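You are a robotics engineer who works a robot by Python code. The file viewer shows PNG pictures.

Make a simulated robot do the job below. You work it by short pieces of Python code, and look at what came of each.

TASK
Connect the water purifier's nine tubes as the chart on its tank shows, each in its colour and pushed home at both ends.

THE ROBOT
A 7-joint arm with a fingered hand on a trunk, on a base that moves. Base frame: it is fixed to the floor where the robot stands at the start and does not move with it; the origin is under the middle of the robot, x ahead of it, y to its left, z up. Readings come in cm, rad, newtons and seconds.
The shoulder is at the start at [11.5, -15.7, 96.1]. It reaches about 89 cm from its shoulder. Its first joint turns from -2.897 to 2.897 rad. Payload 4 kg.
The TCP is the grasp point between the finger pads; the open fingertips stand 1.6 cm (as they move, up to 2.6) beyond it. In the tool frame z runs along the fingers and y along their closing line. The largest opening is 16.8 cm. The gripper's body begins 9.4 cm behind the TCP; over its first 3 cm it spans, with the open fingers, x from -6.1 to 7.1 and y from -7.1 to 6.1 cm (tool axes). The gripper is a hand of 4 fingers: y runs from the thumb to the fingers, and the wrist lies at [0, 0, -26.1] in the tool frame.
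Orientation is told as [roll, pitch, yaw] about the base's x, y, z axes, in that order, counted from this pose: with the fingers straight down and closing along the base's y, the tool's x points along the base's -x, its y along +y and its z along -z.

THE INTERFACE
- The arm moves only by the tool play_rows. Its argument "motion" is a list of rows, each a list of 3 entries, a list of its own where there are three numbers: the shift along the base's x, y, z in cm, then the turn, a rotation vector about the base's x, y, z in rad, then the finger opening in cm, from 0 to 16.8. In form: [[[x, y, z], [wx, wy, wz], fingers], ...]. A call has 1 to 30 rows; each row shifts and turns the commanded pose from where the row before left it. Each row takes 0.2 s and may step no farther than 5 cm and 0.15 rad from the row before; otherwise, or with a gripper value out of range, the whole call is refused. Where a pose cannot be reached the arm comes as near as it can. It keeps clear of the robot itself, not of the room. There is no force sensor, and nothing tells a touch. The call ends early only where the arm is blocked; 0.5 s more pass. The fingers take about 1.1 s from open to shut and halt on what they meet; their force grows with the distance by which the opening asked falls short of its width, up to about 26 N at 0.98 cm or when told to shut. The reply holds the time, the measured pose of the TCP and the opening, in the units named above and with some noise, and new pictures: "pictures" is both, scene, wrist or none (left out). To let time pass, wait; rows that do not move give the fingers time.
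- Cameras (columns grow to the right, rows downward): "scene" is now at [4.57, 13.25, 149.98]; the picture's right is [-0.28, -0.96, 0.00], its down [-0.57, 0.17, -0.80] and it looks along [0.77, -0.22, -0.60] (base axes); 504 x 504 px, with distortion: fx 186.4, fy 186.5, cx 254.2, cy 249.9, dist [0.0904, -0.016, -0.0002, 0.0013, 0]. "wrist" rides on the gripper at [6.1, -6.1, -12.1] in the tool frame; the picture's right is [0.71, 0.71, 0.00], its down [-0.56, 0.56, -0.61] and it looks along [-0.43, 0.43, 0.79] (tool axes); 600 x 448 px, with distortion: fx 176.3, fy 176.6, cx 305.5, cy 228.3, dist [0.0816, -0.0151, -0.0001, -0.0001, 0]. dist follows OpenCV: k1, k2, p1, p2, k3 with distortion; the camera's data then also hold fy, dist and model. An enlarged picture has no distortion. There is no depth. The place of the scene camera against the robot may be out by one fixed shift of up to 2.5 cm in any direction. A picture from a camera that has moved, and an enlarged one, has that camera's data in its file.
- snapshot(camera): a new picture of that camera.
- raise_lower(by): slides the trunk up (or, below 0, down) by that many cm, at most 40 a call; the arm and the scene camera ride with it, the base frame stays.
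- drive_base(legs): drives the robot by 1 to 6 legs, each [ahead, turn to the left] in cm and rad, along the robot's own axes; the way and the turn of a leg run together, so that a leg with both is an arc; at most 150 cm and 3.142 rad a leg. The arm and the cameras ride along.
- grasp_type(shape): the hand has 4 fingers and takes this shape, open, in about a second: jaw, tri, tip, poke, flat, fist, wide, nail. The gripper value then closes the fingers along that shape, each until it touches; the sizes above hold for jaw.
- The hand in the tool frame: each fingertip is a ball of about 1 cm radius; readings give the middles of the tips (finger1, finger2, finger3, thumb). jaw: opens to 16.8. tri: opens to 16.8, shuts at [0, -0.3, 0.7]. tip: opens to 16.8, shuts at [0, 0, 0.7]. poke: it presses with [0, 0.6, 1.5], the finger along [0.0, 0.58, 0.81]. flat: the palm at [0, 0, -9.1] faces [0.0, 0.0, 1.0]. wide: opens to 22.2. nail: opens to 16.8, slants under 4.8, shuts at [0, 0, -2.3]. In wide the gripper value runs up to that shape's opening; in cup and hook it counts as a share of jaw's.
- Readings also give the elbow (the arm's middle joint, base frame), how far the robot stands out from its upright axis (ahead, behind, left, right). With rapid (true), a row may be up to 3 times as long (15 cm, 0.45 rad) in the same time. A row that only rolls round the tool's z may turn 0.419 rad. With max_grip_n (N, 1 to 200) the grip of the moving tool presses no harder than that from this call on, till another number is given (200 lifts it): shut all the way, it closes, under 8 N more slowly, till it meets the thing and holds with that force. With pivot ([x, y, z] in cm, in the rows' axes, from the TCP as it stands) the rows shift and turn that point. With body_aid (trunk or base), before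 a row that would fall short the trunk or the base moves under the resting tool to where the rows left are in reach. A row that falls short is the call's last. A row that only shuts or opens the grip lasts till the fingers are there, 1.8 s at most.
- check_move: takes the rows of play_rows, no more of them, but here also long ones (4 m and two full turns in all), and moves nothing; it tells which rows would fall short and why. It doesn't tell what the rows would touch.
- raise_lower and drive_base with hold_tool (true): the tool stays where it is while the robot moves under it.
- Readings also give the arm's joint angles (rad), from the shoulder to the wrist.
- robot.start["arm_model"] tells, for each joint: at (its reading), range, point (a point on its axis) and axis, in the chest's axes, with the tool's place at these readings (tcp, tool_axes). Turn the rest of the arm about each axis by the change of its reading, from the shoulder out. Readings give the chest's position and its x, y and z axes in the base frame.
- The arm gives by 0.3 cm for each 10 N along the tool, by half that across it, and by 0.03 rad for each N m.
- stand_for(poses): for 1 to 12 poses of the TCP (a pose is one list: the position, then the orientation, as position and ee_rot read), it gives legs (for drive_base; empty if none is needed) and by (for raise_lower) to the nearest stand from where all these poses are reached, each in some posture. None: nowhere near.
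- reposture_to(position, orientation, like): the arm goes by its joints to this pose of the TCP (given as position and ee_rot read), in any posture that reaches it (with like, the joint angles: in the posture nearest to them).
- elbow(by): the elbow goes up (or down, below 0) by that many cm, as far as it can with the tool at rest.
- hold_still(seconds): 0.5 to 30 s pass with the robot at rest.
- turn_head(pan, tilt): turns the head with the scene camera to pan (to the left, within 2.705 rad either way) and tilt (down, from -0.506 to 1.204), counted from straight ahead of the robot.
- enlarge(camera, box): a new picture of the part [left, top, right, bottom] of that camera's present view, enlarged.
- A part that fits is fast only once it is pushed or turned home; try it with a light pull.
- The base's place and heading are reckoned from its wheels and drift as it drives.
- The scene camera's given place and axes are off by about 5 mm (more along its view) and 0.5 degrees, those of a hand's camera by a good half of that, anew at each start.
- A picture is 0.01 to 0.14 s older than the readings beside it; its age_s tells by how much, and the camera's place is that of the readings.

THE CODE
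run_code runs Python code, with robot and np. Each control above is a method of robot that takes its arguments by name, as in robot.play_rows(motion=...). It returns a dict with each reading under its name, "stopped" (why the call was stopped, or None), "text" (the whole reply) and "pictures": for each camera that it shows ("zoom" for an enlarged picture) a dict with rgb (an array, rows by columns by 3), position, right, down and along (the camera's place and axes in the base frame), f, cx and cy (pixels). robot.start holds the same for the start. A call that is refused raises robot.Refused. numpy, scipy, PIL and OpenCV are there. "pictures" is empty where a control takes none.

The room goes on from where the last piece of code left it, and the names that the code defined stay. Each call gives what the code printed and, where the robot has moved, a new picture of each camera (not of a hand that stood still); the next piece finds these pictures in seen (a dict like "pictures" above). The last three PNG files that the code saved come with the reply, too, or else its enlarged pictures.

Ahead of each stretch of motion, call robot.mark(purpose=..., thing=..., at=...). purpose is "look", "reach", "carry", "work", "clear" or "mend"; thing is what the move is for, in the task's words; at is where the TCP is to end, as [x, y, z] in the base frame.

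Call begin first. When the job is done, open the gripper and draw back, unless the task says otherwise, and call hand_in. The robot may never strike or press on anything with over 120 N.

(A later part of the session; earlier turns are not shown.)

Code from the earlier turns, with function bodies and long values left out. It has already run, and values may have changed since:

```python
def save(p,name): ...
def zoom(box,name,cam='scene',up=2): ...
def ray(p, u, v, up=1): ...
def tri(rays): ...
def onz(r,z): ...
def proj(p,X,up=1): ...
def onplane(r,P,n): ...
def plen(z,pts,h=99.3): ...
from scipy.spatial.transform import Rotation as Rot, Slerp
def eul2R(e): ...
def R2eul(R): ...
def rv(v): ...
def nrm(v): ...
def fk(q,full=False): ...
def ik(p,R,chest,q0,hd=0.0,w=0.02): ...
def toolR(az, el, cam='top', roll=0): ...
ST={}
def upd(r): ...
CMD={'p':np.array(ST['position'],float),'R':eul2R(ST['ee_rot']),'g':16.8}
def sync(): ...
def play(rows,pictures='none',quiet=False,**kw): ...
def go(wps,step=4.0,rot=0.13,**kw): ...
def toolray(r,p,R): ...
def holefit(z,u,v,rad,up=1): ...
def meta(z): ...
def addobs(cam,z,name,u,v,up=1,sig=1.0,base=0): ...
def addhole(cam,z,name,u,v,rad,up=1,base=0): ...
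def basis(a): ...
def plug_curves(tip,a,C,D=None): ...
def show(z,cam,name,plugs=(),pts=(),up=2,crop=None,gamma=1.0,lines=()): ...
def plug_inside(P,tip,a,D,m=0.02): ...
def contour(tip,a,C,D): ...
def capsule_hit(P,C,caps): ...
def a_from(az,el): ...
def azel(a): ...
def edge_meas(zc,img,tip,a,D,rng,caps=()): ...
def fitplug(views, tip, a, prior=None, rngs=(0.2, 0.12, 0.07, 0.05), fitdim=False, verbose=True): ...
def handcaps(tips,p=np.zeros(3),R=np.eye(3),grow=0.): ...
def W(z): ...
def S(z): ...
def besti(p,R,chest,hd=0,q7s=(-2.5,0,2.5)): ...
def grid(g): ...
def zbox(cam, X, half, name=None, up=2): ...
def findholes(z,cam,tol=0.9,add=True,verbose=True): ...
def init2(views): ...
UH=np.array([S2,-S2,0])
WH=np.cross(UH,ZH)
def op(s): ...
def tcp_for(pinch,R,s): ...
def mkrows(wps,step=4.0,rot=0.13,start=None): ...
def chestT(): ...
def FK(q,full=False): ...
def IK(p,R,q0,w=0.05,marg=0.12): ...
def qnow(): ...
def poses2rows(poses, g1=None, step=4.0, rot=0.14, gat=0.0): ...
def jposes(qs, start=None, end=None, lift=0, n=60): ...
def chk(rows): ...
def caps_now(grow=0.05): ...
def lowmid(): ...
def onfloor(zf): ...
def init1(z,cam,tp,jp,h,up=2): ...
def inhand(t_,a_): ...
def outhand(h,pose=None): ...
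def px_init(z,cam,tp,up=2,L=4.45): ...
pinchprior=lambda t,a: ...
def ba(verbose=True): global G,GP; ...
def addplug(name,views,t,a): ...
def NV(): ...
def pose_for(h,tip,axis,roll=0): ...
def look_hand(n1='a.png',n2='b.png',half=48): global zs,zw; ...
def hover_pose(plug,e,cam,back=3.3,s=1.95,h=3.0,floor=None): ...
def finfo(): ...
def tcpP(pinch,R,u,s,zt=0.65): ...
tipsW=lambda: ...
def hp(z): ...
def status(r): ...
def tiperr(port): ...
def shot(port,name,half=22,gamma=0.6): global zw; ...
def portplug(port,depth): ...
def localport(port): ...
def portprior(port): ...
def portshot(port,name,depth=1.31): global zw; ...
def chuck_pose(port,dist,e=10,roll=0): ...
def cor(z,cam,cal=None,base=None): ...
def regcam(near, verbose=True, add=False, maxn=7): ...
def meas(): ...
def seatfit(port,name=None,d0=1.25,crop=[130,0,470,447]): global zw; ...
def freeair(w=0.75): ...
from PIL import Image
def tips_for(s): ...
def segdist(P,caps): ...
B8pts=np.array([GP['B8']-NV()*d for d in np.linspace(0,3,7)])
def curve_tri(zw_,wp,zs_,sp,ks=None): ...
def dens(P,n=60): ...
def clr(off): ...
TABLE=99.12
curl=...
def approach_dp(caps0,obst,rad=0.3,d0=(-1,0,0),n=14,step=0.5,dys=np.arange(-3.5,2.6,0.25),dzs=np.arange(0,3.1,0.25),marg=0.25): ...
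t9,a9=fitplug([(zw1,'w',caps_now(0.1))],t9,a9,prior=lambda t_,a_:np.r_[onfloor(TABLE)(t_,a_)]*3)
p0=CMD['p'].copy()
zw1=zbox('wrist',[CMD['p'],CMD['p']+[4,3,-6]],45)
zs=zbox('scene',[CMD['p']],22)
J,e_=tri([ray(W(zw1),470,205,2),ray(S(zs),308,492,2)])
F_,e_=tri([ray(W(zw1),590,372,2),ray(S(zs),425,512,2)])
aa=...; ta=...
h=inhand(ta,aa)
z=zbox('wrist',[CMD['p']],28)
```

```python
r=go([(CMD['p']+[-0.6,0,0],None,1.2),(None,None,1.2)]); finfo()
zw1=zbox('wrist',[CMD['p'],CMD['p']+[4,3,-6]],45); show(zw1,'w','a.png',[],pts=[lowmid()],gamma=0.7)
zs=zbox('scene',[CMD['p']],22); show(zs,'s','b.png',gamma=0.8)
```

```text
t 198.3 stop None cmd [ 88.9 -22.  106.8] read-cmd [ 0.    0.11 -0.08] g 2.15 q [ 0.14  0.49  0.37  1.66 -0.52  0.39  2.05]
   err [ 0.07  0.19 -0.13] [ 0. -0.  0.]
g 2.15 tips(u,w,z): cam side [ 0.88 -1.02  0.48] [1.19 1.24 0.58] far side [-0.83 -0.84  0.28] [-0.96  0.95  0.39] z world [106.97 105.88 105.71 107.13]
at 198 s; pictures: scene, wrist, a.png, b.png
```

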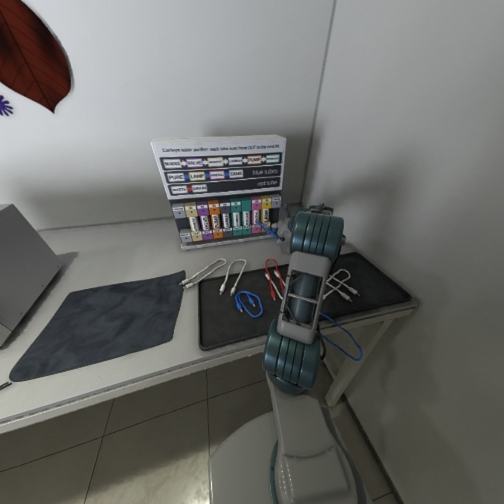

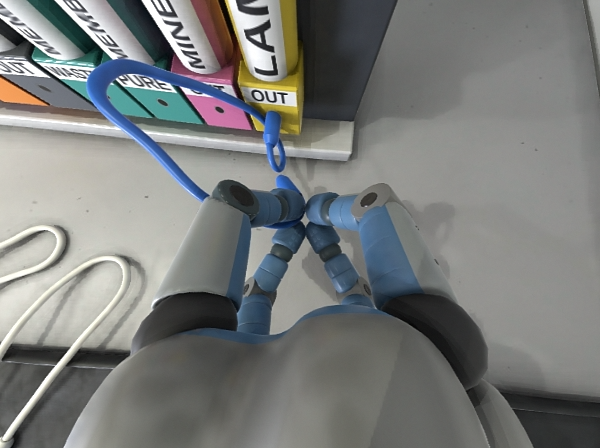

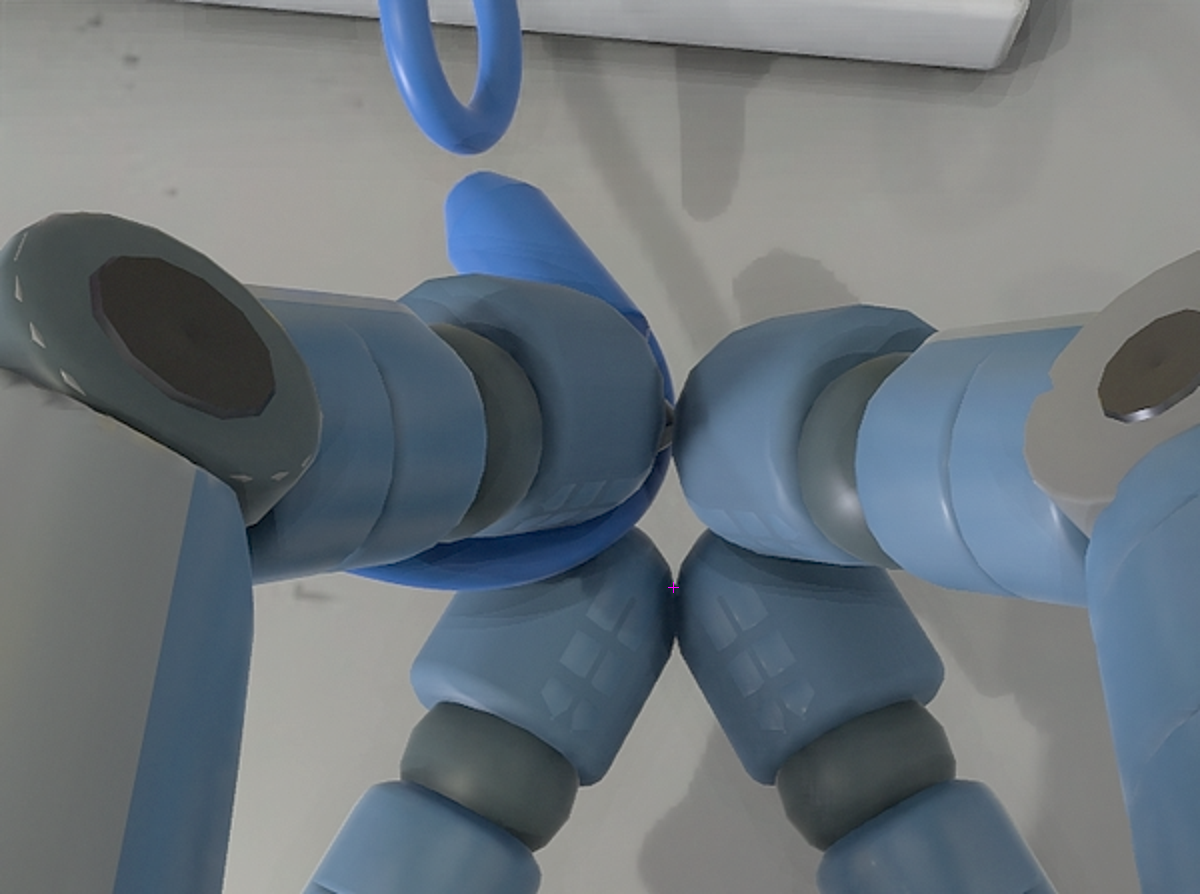

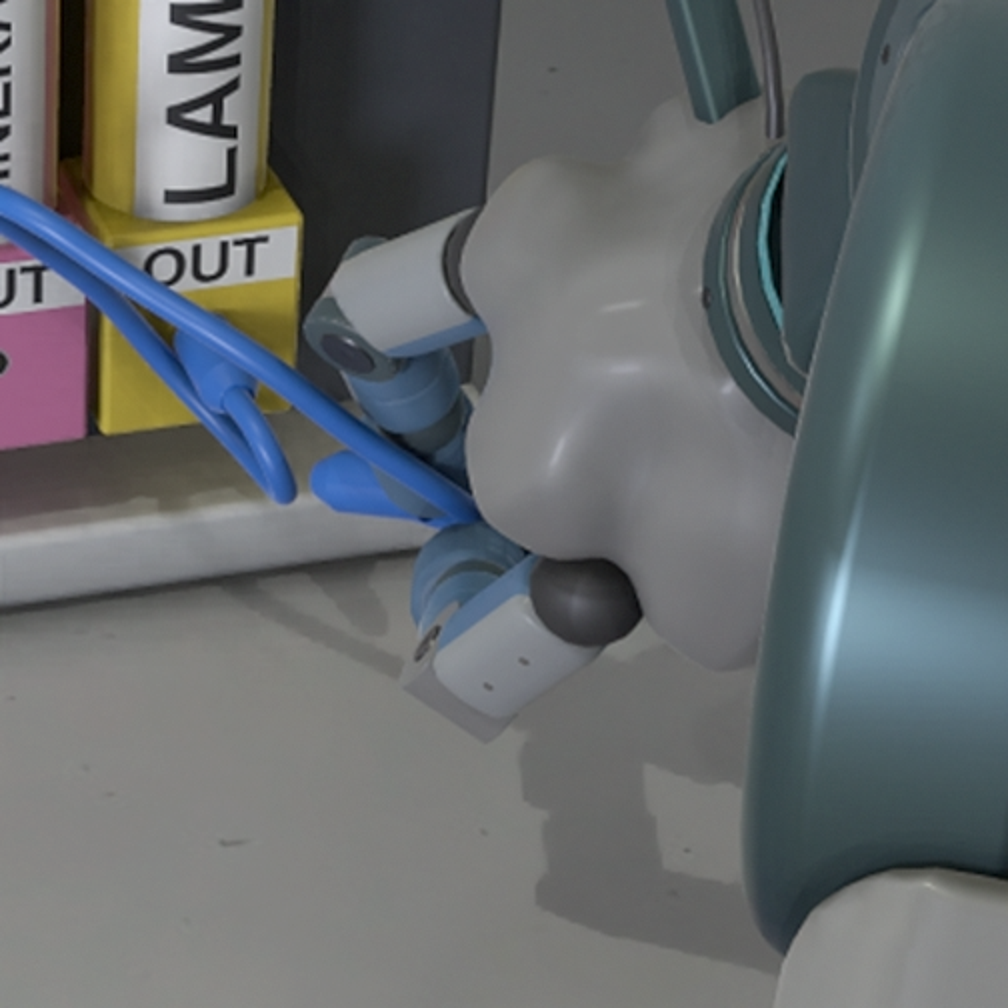

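```python
r=go([(None,None,1.95)]); finfo()
zw1=zbox('wrist',[CMD['p'],CMD['p']+[4,3,-6]],45); show(zw1,'w','a.png',[],pts=[lowmid()],gamma=0.7)
zs=zbox('scene',[CMD['p']],22); show(zs,'s','b.png',gamma=0.8)
```

```text
t 199.0 stop None cmd [ 88.9 -22.  106.8] read-cmd [-0.01  0.12 -0.08] g 1.86 q [ 0.14  0.49  0.37  1.66 -0.52  0.39  2.05]
   err [ 0.07  0.19 -0.14] [ 0. -0.  0.]
g 1.86 tips(u,w,z): cam side [ 0.97 -1.    0.38] [1.31 1.27 0.59] far side [-1.05 -1.03  0.33] [-1.07  1.08  0.59] z world [107.1  105.67 105.49 107.2 ]
at 199 s; pictures: scene, wrist, a.png, b.png
```

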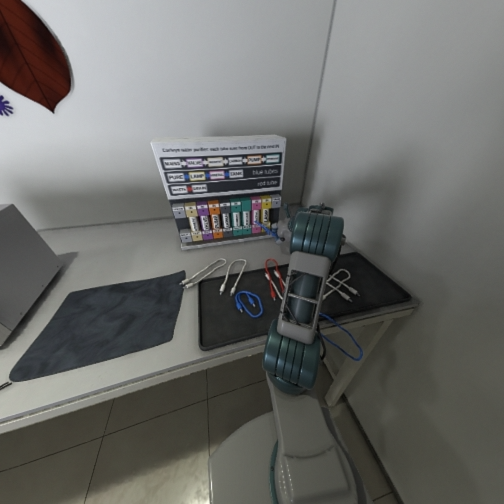

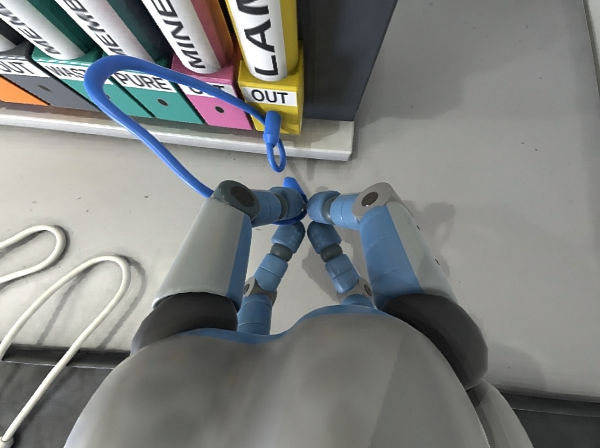

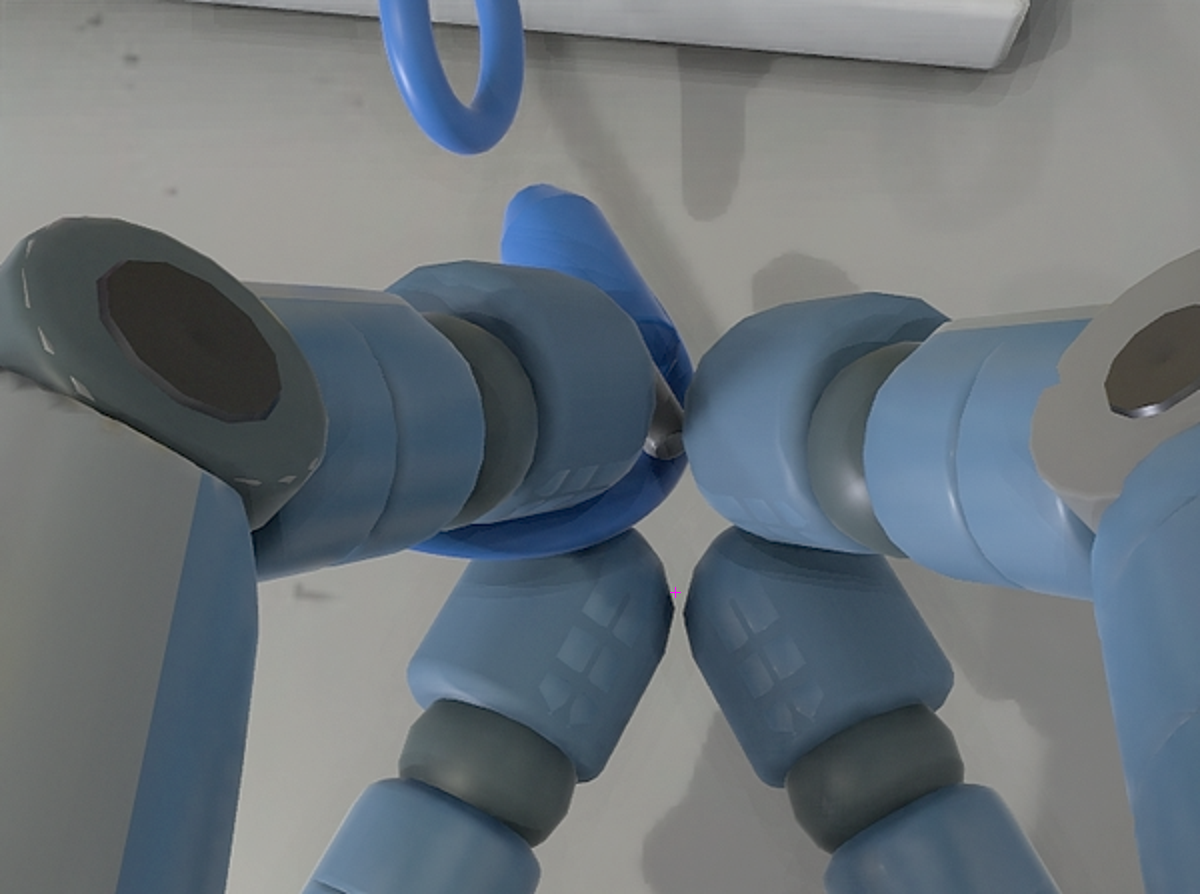

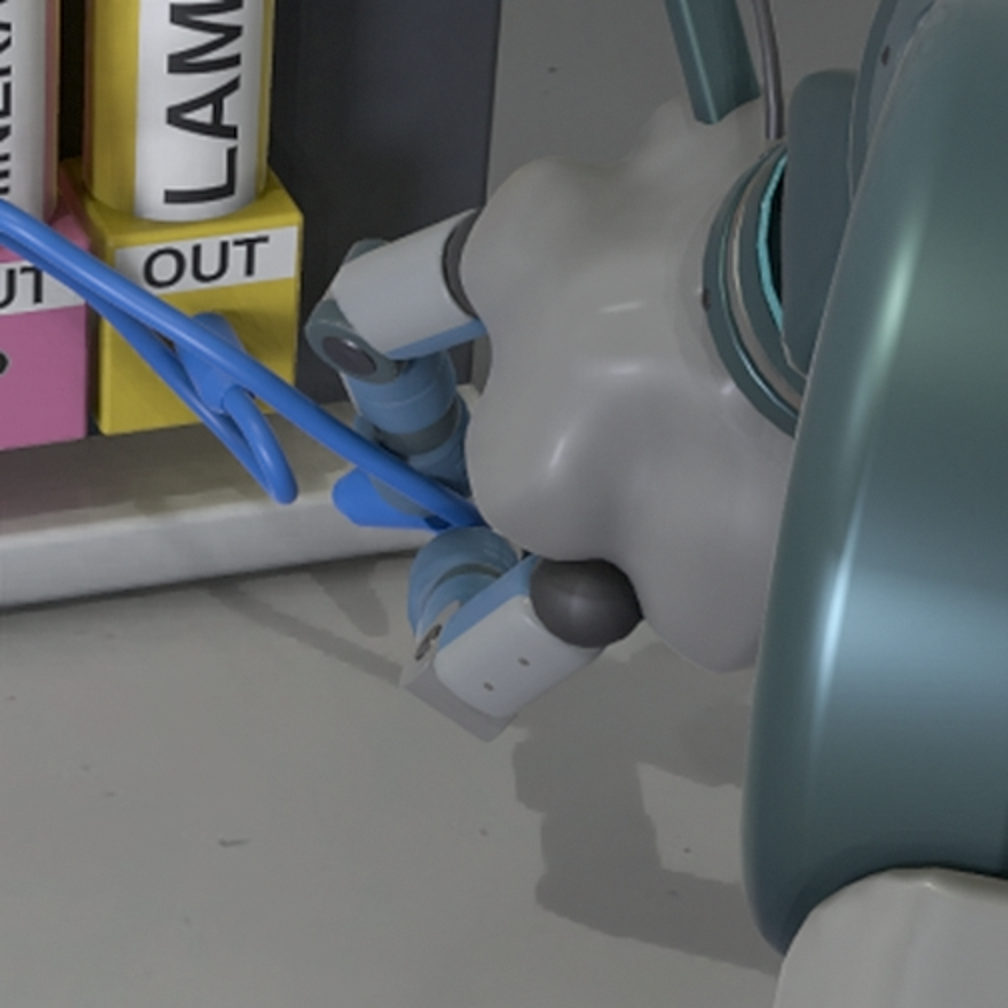

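```python
p0=CMD['p'].copy(); R0=CMD['R'].copy(); ax=a_from(np.radians(20),0)
R1=rv(ax*np.radians(42))@R0; p1=p0+[-0.5,0,0.8]; print(IK(p1,R1,qnow()))
r=go([(p1,R1,None)],rot=0.148); finfo()
zw1=zbox('wrist',[CMD['p'],CMD['p']+[4,3,-6]],45); show(zw1,'w','a.png',[],pts=[lowmid()],gamma=0.7)
zs=zbox('scene',[CMD['p']],22); show(zs,'s','b.png',gamma=0.8)
```

```text
(array([ 0.63,  0.08,  0.8 ,  1.02, -1.2 ,  0.63,  2.98]), 1.75)
t 200.6 stop None cmd [ 88.4 -22.  107.6] read-cmd [ 0.01  0.24 -0.28] g 1.64 q [ 0.66  0.    0.83  0.89 -1.19  0.71  3.01]
   err [ 0.03  0.37 -0.22] [-0.12 -0.05 -0.  ]
g 1.64 tips(u,w,z): cam side [ 1.2  -1.22  0.6 ] [1.28 1.24 0.72] far side [-1.14 -1.22  0.61] [-1.22  1.23  0.61] z world [106.85 105.72 107.02 108.15]
at 201 s; pictures: scene, wrist, a.png, b.png
```

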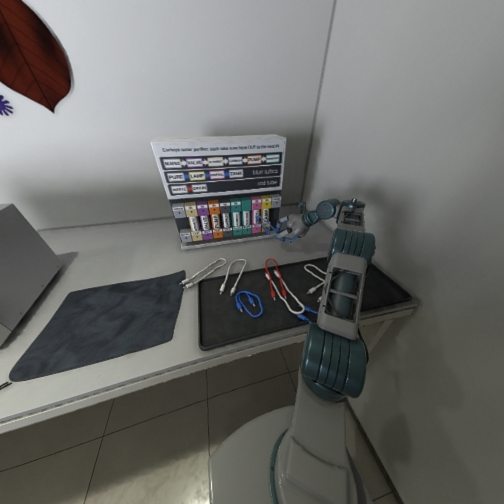

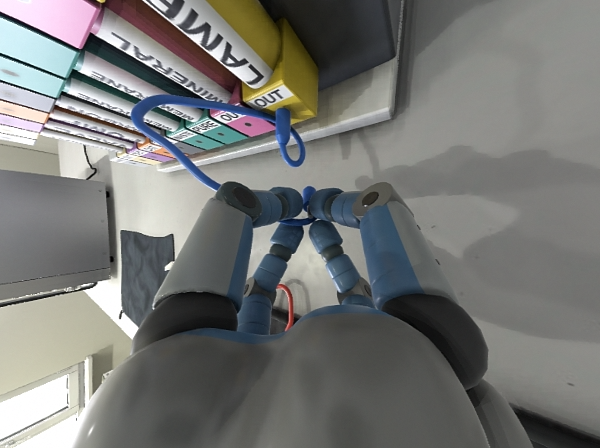

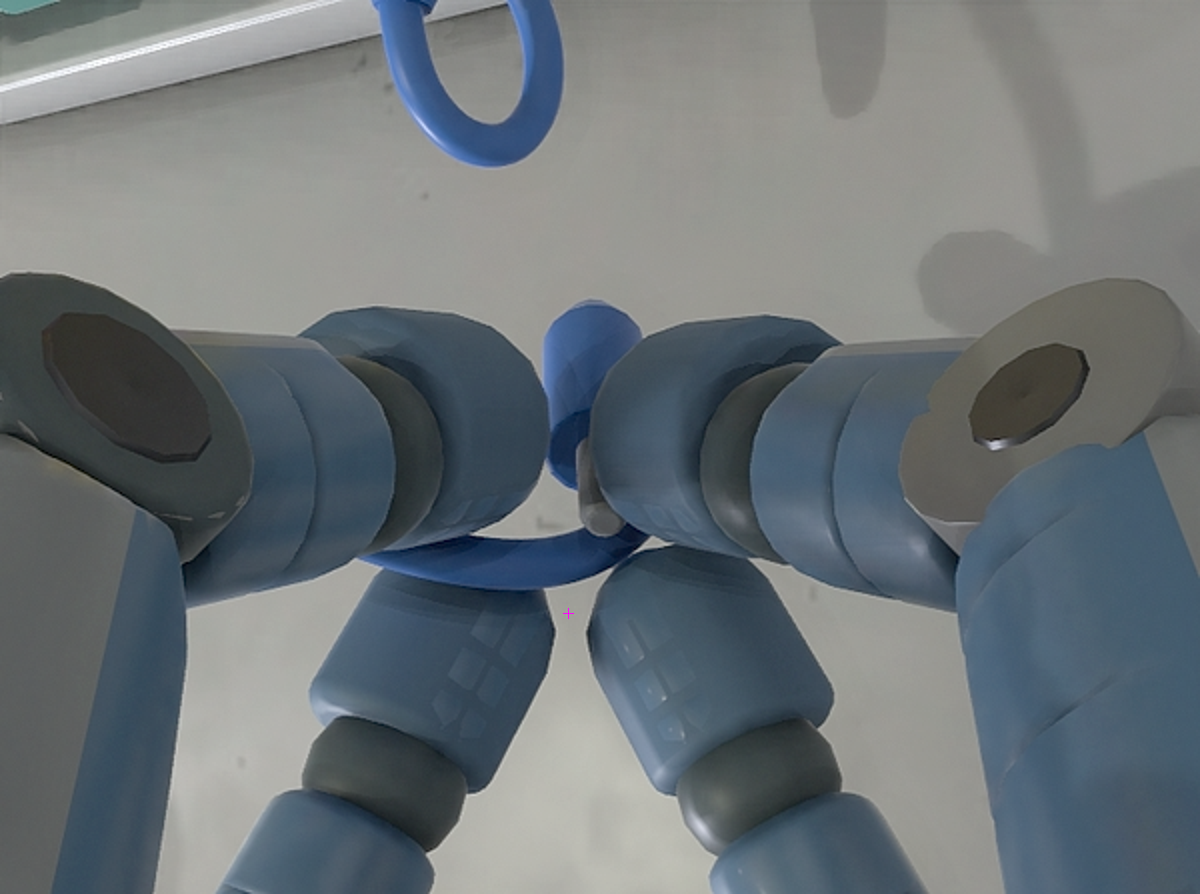

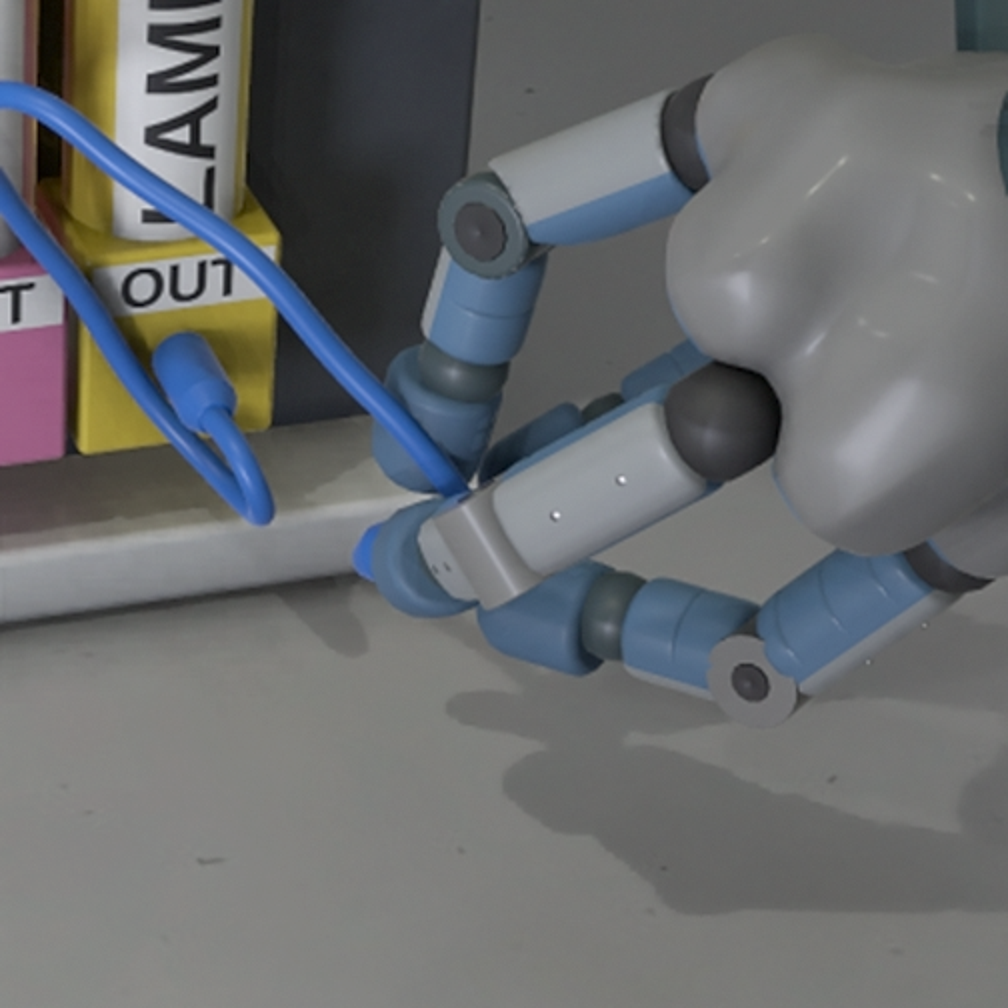

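```python
p1=np.array([91.3,-20.6,102.3])
robot.mark(purpose='mend',thing='blue tube, second plug',at=p1.tolist())
r=go([([89.0,-21.5,105.5],R0,None),(p1,None,None,1.5)],rot=0.148); finfo()
zw1=zbox('wrist',[CMD['p'],CMD['p']+[4,3,-3]],45); show(zw1,'w','a.png',[],pts=[lowmid()],gamma=0.7)
zs=zbox('scene',[CMD['p']+[3,2,0]],22); show(zs,'s','b.png',gamma=0.8)
```

```text
t 202.9 stop None cmd [ 91.3 -20.6 102.3] read-cmd [ 0.05  0.03 -0.18] g 1.59 q [ 0.54 -0.23  0.42  1.78 -0.2   0.11  2.04]
   err [-0.   -0.   -0.22] [-0.12 -0.04  0.  ]
g 1.59 tips(u,w,z): cam side [ 1.2  -1.22  0.6 ] [1.28 1.24 0.72] far side [-1.14 -1.22  0.61] [-1.19  1.23  0.67] z world [102.72 100.98 100.61 102.4 ]
at 203 s; pictures: scene, wrist, a.png, b.png
```

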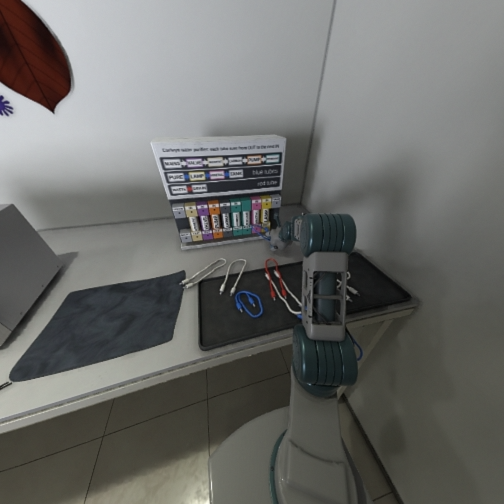

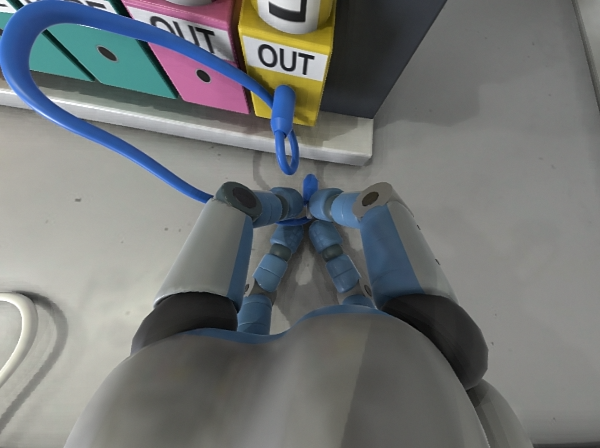

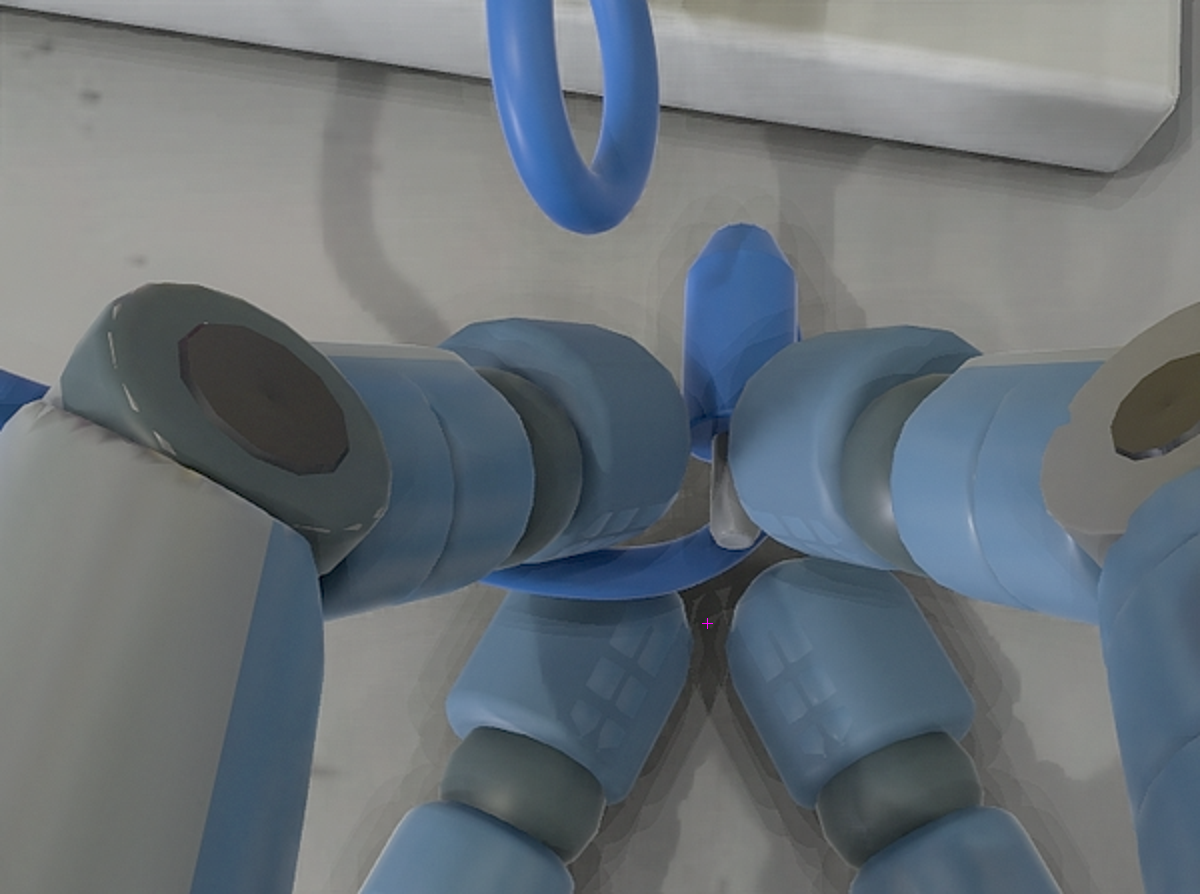

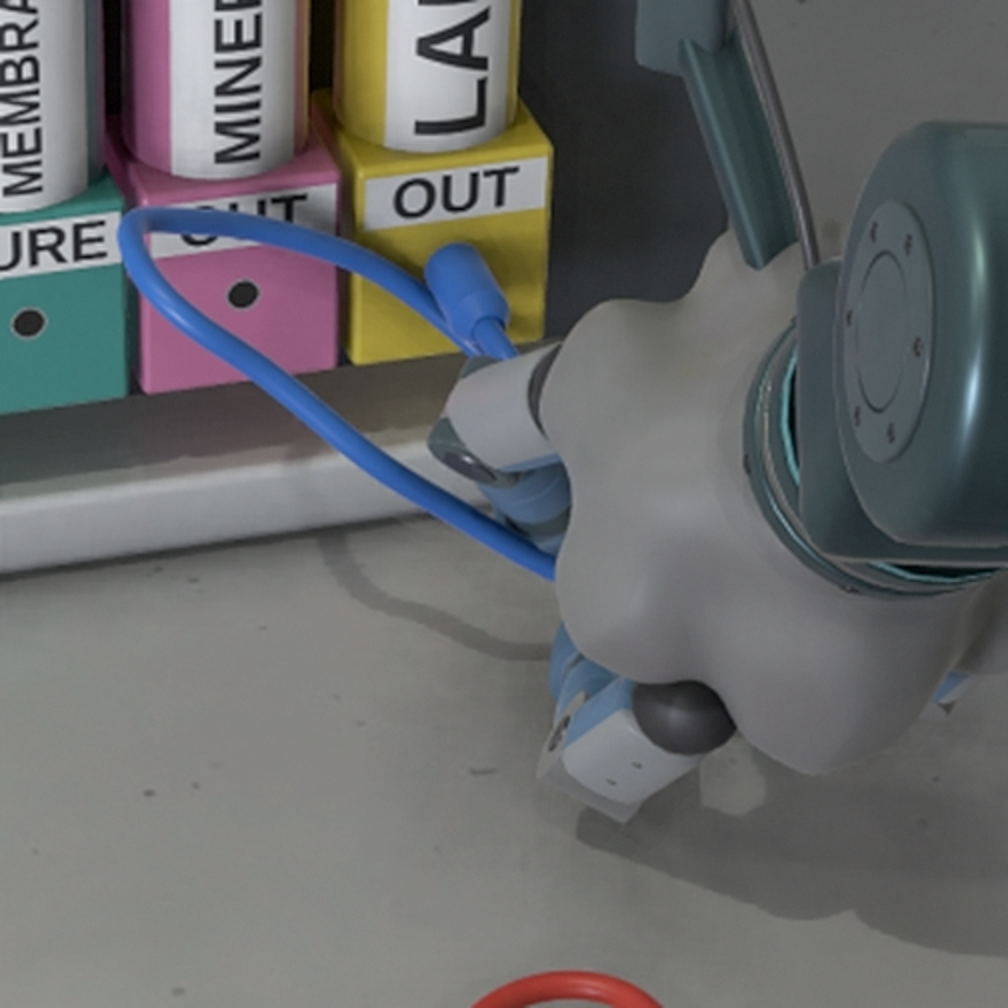

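```python
sync(); CMD['p']=np.array(ST['position'])*0.5+CMD['p']*0.5
r=go([(CMD['p']+[0.3,0.2,0.05],toolR(3,44,'top'),3.1)]); finfo()
zw1=zbox('wrist',[CMD['p'],CMD['p']+[6,3,-3]],45); show(zw1,'w','a.png',[],pts=[lowmid()],gamma=0.7)
zs=zbox('scene',[CMD['p']+[3,2,0]],22); show(zs,'s','b.png',gamma=0.8)
```

```text
t 203.5 stop None cmd [ 91.62 -20.39 102.15] read-cmd [0.03 0.18 0.08] g 2.64 q [ 0.56 -0.2   0.46  1.68 -0.3   0.23  2.13]
   err [0.08 0.27 0.04] [-0.01 -0.    0.  ]
g 2.64 tips(u,w,z): cam side [ 1.6  -1.64  0.61] [1.57 1.61 0.69] far side [-1.7  -1.7   0.69] [-1.51  1.48  0.72] z world [102.93 100.5  100.59 102.83]
at 204 s; pictures: scene, wrist, a.png, b.png
```

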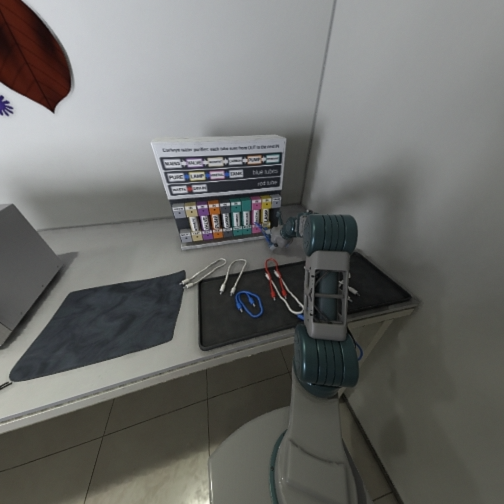

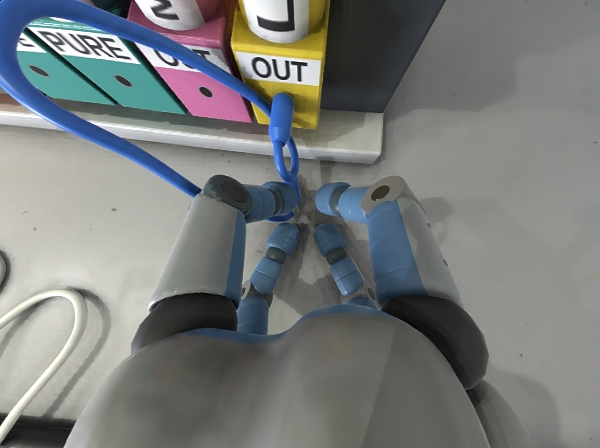

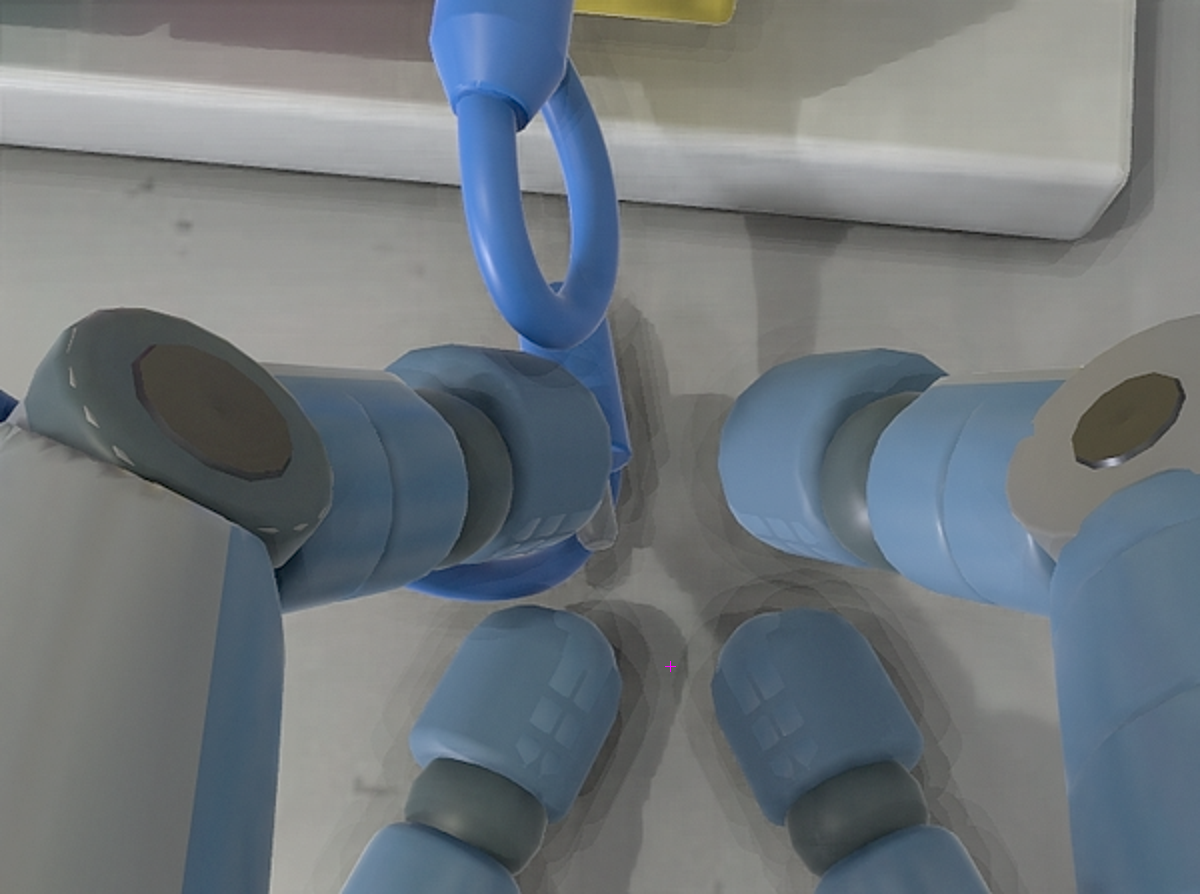

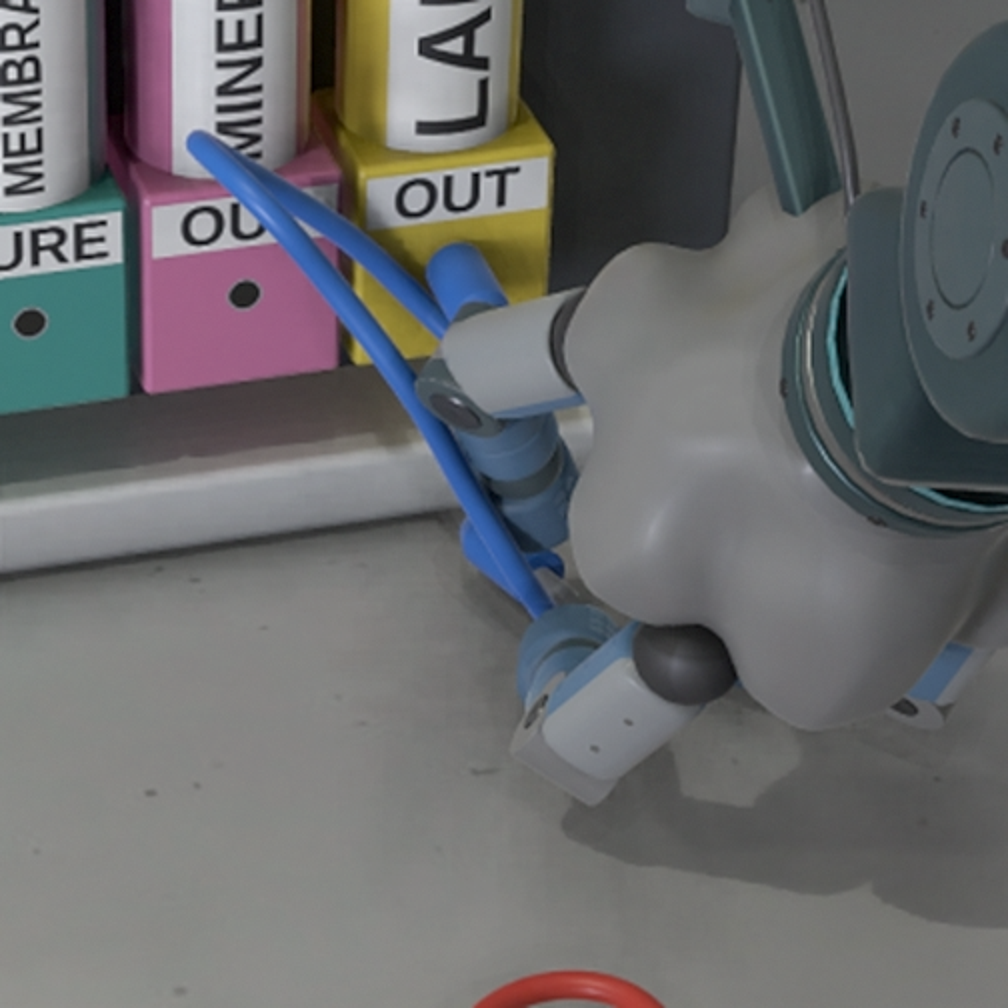

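```python
sp=[(570,640),(545,612),(515,560),(485,510),(455,455),(425,402),(385,350),(340,295),(290,235),(240,180),(200,140)]
curve_tri(zw1,[(570,562),(530,580),(480,585),(430,580)],zs,sp)
w=robot.snapshot(camera='wrist')['pictures']['wrist']
curve_tri(w,[(390,380),(330,345),(260,305),(190,272),(120,232),(60,180),(20,110)],zs,sp)
t9,a9=init1(zw1,'w',(600,540),(560,300),TABLE+0.9); t9,a9=fitplug([(zw1,'w',caps_now(0.1))],t9,a9,prior=lambda t_,a_:[((t_-a_*3.5)[2]-0.7-TABLE)/0.05,(a_[2]-0.1)/0.1]); print(t9-a9*4.11); finfo(); print(tipsW())
Image.fromarray(w['rgb']).resize((1200,896),Image.LANCZOS).save('w.png')
```

```text
(570, 562) [(7, [92.62, -18.7, 100.29])]
(530, 580) [(12, [92.14, -18.22, 101.16])]
(480, 585) [(19, [91.83, -17.7, 102.16])]
(430, 580) [(27, [91.69, -17.23, 103.12])]
(390, 380) [(78, [91.92, -14.58, 108.13])]
(330, 345) [(91, [92.27, -13.89, 109.1])]
(260, 305) [(103, [92.58, -13.27, 109.99])]
(190, 272) [(112, [92.71, -12.78, 110.68])]
(120, 232) [(120, [92.92, -12.36, 111.25])]
(60, 180) [(128, [93.35, -11.99, 111.68])]
(20, 110) [(137, [94.12, -11.66, 111.99])]
fit tip [ 92.76 -19.13 100.8 ] az,el [-167.1   -1.6] n [35] med 0.43 sd [0.06 0.02 0.26] [0.43 3.05] {}
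[ 96.76 -18.21 100.92]
g 2.64 tips(u,w,z): cam side [ 1.6  -1.64  0.61] [1.57 1.61 0.69] far side [-1.7  -1.7   0.69] [-1.51  1.48  0.72] z world [102.93 100.5  100.59 102.83]
[[ 93.34 -21.66 102.93]
 [ 91.12 -21.86 100.5 ]
 [ 91.09 -18.67 100.59]
 [ 93.2  -18.41 102.83]]
at 204 s; pictures: w.png
```

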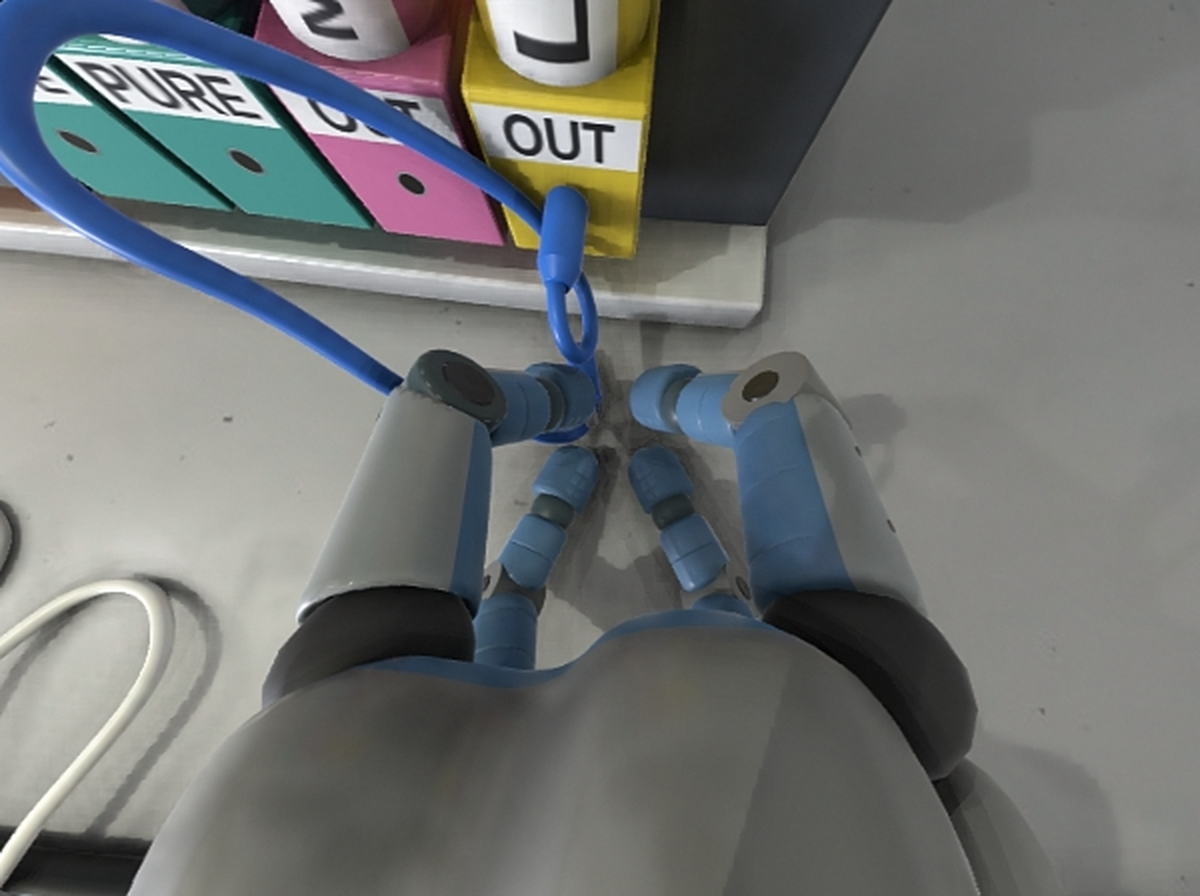

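```python
strand=np.array([(92.62,-18.7,100.29),(92.14,-18.22,101.16),(91.83,-17.7,102.16),(91.69,-17.23,103.12),(91.65,-16,105.5),(91.92,-14.58,108.13),(92.58,-13.27,109.99),(93.35,-11.99,111.68)])
sd=dens(strand,70); cu=dens(curl,25); out=[]
for zP in (103,104):
  P=sd[np.abs(sd[:,2]-zP).argmin()]
  for az in (-35,-20,-5,10,25):
    for e in (30,38,46,54):
      for roll in (-20,0,15):
        R=toolR(az,e,'top',roll); u=R@UH; w_=R@WH
        for nm,off in (('left',w_*0.8),('low',-u*0.9),('up',u*0.9)):
            pg=P-off-R[:,2]*0.45
            caps=handcaps(tips_for(1.6),pg,R); c1=(segdist(sd,caps)-.3).min(); c2=(segdist(cu,caps)-.3).min(); c3=(segdist(B8pts[:5],caps)-.7).min()
            low=min(min(A[2],B_[2])-r for A,B_,r in caps); sdir=nrm(strand[4]-strand[2]); cl=u if nm=='left' else w_
            out.append((round(min(c1,c2+0.2,c3-0.3,low-100.4+0.3),2),zP,az,e,roll,nm,round(c1,2),round(c2,2),round(c3,2),round(low,1),int(np.degrees(np.arccos(abs(sdir@cl))))))
out.sort(reverse=True)
for nm in ('left','low','up'): 
    for o in [o for o in out if o[5]==nm][:6]: print(o)
```

```text
(np.float64(0.31), 104, -35, 54, 15, 'left', np.float64(0.31), np.float64(0.92), np.float64(2.12), np.float64(101.2), 77)
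(np.float64(0.2), 104, -20, 54, 15, 'left', np.float64(0.2), np.float64(0.99), np.float64(2.26), np.float64(101.2), 73)
(np.float64(0.2), 103, -35, 46, -20, 'left', np.float64(0.2), np.float64(1.25), np.float64(2.34), np.float64(100.4), 63)
(np.float64(0.19), 103, -5, 54, -20, 'left', np.float64(0.21), np.float64(-0.01), np.float64(2.46), np.float64(100.5), 59)
(np.float64(0.18), 104, -35, 46, 15, 'left', np.float64(0.18), np.float64(0.98), np.float64(2.27), np.float64(101.1), 71)
(np.float64(0.17), 103, -20, 46, -20, 'left', np.float64(0.17), np.float64(0.66), np.float64(2.78), np.float64(100.4), 57)
(np.float64(0.28), 103, -35, 46, -20, 'low', np.float64(0.29), np.float64(0.08), np.float64(1.68), np.float64(100.7), 88)
(np.float64(0.27), 104, -35, 46, -20, 'low', np.float64(0.27), np.float64(0.38), np.float64(1.55), np.float64(101.8), 88)
(np.float64(0.27), 103, -35, 38, -20, 'low', np.float64(0.27), np.float64(0.21), np.float64(1.82), np.float64(100.6), 88)
(np.float64(0.25), 104, -35, 38, -20, 'low', np.float64(0.25), np.float64(0.68), np.float64(1.7), np.float64(101.7), 88)
(np.float64(0.23), 104, -35, 30, -20, 'low', np.float64(0.23), np.float64(1.0), np.float64(1.92), np.float64(100.9), 88)
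(np.float64(0.22), 104, -20, 46, -20, 'low', np.float64(0.22), np.float64(0.12), np.float64(1.83), np.float64(101.8), 85)
(np.float64(0.38), 104, -35, 54, -20, 'up', np.float64(0.38), np.float64(1.56), np.float64(3.08), np.float64(100.8), 88)
(np.float64(0.38), 104, -35, 46, -20, 'up', np.float64(0.38), np.float64(1.57), np.float64(3.19), np.float64(100.6), 88)
(np.float64(0.37), 104, -20, 54, -20, 'up', np.float64(0.37), np.float64(1.16), np.float64(3.34), np.float64(100.8), 85)
(np.float64(0.35), 104, -5, 54, -20, 'up', np.float64(0.35), np.float64(0.82), np.float64(2.93), np.float64(100.8), 83)
(np.float64(0.35), 104, -20, 46, -20, 'up', np.float64(0.35), np.float64(1.18), np.float64(3.36), np.float64(100.6), 85)
(np.float64(0.33), 104, 10, 54, -20, 'up', np.float64(0.33), np.float64(0.6), np.float64(2.56), np.float64(100.8), 82)
at 204 s; pictures: none, as the robot has not moved
```

```python
P=sd[np.abs(sd[:,2]-104).argmin()]
def pathclr(poses,s,obs):
    return [ [round((segdist(o,handcaps(tips_for(s),p,R))-r_).min(),2) for o,r_ in obs] for p,R in poses]
def interp(p0,R0,p1,R1,n=6):
    d=Rot.from_matrix(R1@R0.T).as_rotvec(); return [(p0+(p1-p0)*f,rv(d*f)@R0) for f in np.linspace(0,1,n)]
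for az,e,roll in ((-20,54,15),(-20,54,8),(-15,56,10)):
    R=toolR(az,e,'top',roll); pg=P-(R@WH)*0.8-R[:,2]*0.35
    print(az,e,roll,pg,IK(pg,R,qnow(),marg=-0.05)); print(pathclr(interp(CMD['p'],CMD['R'],pg,R),1.65,[(sd,.3),(cu,.3),(B8pts[:5],.7)]))
```

```text
-20 54 15 [ 91.19 -17.49 104.08] (array([ 0.44, -0.16,  0.42,  1.59, -0.19,  0.47,  2.65]), 0.0)
[[np.float64(0.04), np.float64(0.8), np.float64(2.82)], [np.float64(-0.13), np.float64(0.71), np.float64(2.54)], [np.float64(-0.19), np.float64(0.72), np.float64(2.33)], [np.float64(-0.05), np.float64(0.83), np.float64(2.21)], [np.float64(0.2), np.float64(1.0), np.float64(2.16)], [np.float64(0.28), np.float64(0.96), np.float64(2.18)]]
-20 54 8 [ 91.2  -17.48 104.18] (array([ 0.39, -0.18,  0.41,  1.57, -0.04,  0.52,  2.56]), 0.0)
[[np.float64(0.04), np.float64(0.8), np.float64(2.82)], [np.float64(-0.18), np.float64(0.74), np.float64(2.54)], [np.float64(-0.25), np.float64(0.79), np.float64(2.35)], [np.float64(-0.23), np.float64(0.91), np.float64(2.23)], [np.float64(-0.17), np.float64(0.88), np.float64(2.19)], [np.float64(-0.07), np.float64(0.81), np.float64(2.22)]]
-15 56 10 [ 91.27 -17.53 104.16] (array([ 0.44, -0.17,  0.45,  1.5 , -0.18,  0.58,  2.54]), 0.0)
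[[np.float64(0.04), np.float64(0.8), np.float64(2.82)], [np.float64(-0.13), np.float64(0.75), np.float64(2.55)], [np.float64(-0.15), np.float64(0.82), np.float64(2.37)], [np.float64(-0.1), np.float64(0.89), np.float64(2.26)], [np.float64(-0.01), np.float64(0.73), np.float64(2.23)], [np.float64(0.1), np.float64(0.62), np.float64(2.27)]]
at 204 s; pictures: none, as the robot has not moved
```

```python
R=toolR(-20,54,'top',15); pg=P-(R@WH)*0.8-R[:,2]*0.35
robot.mark(purpose='mend',thing='blue tube, behind its second plug',at=pg.round(1).tolist())
ps=interp(CMD['p'],CMD['R'],pg,R,3); mid=(ps[1][0]+[0.1,-0.3,0.1],ps[1][1])
r=go([(mid[0],mid[1],None),(pg,R,None)],rot=0.14); finfo()
zw1=zbox('wrist',[CMD['p'],CMD['p']+[4,1,-4]],55); show(zw1,'w','a.png',[],pts=[P],lines=[sd],gamma=0.7)
zs=zbox('scene',[CMD['p']+[3,2,0]],22); show(zs,'s','b.png',pts=[P],lines=[sd],gamma=0.8)
```

```text
t 204.8 stop None cmd [ 91.19 -17.49 104.08] read-cmd [-0.    0.22  0.01] g 3.03 q [ 0.43 -0.15  0.41  1.6  -0.19  0.47  2.65]
   err [ 0.02  0.11 -0.08] [-0.   -0.    0.01]
g 3.03 tips(u,w,z): cam side [ 1.74 -1.77  0.55] [1.75 1.82 0.66] far side [-1.75 -1.8   0.7 ] [-1.78  1.77  0.64] z world [104.11 101.99 102.93 104.95]
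at 205 s; pictures: scene, wrist, a.png, b.png
```

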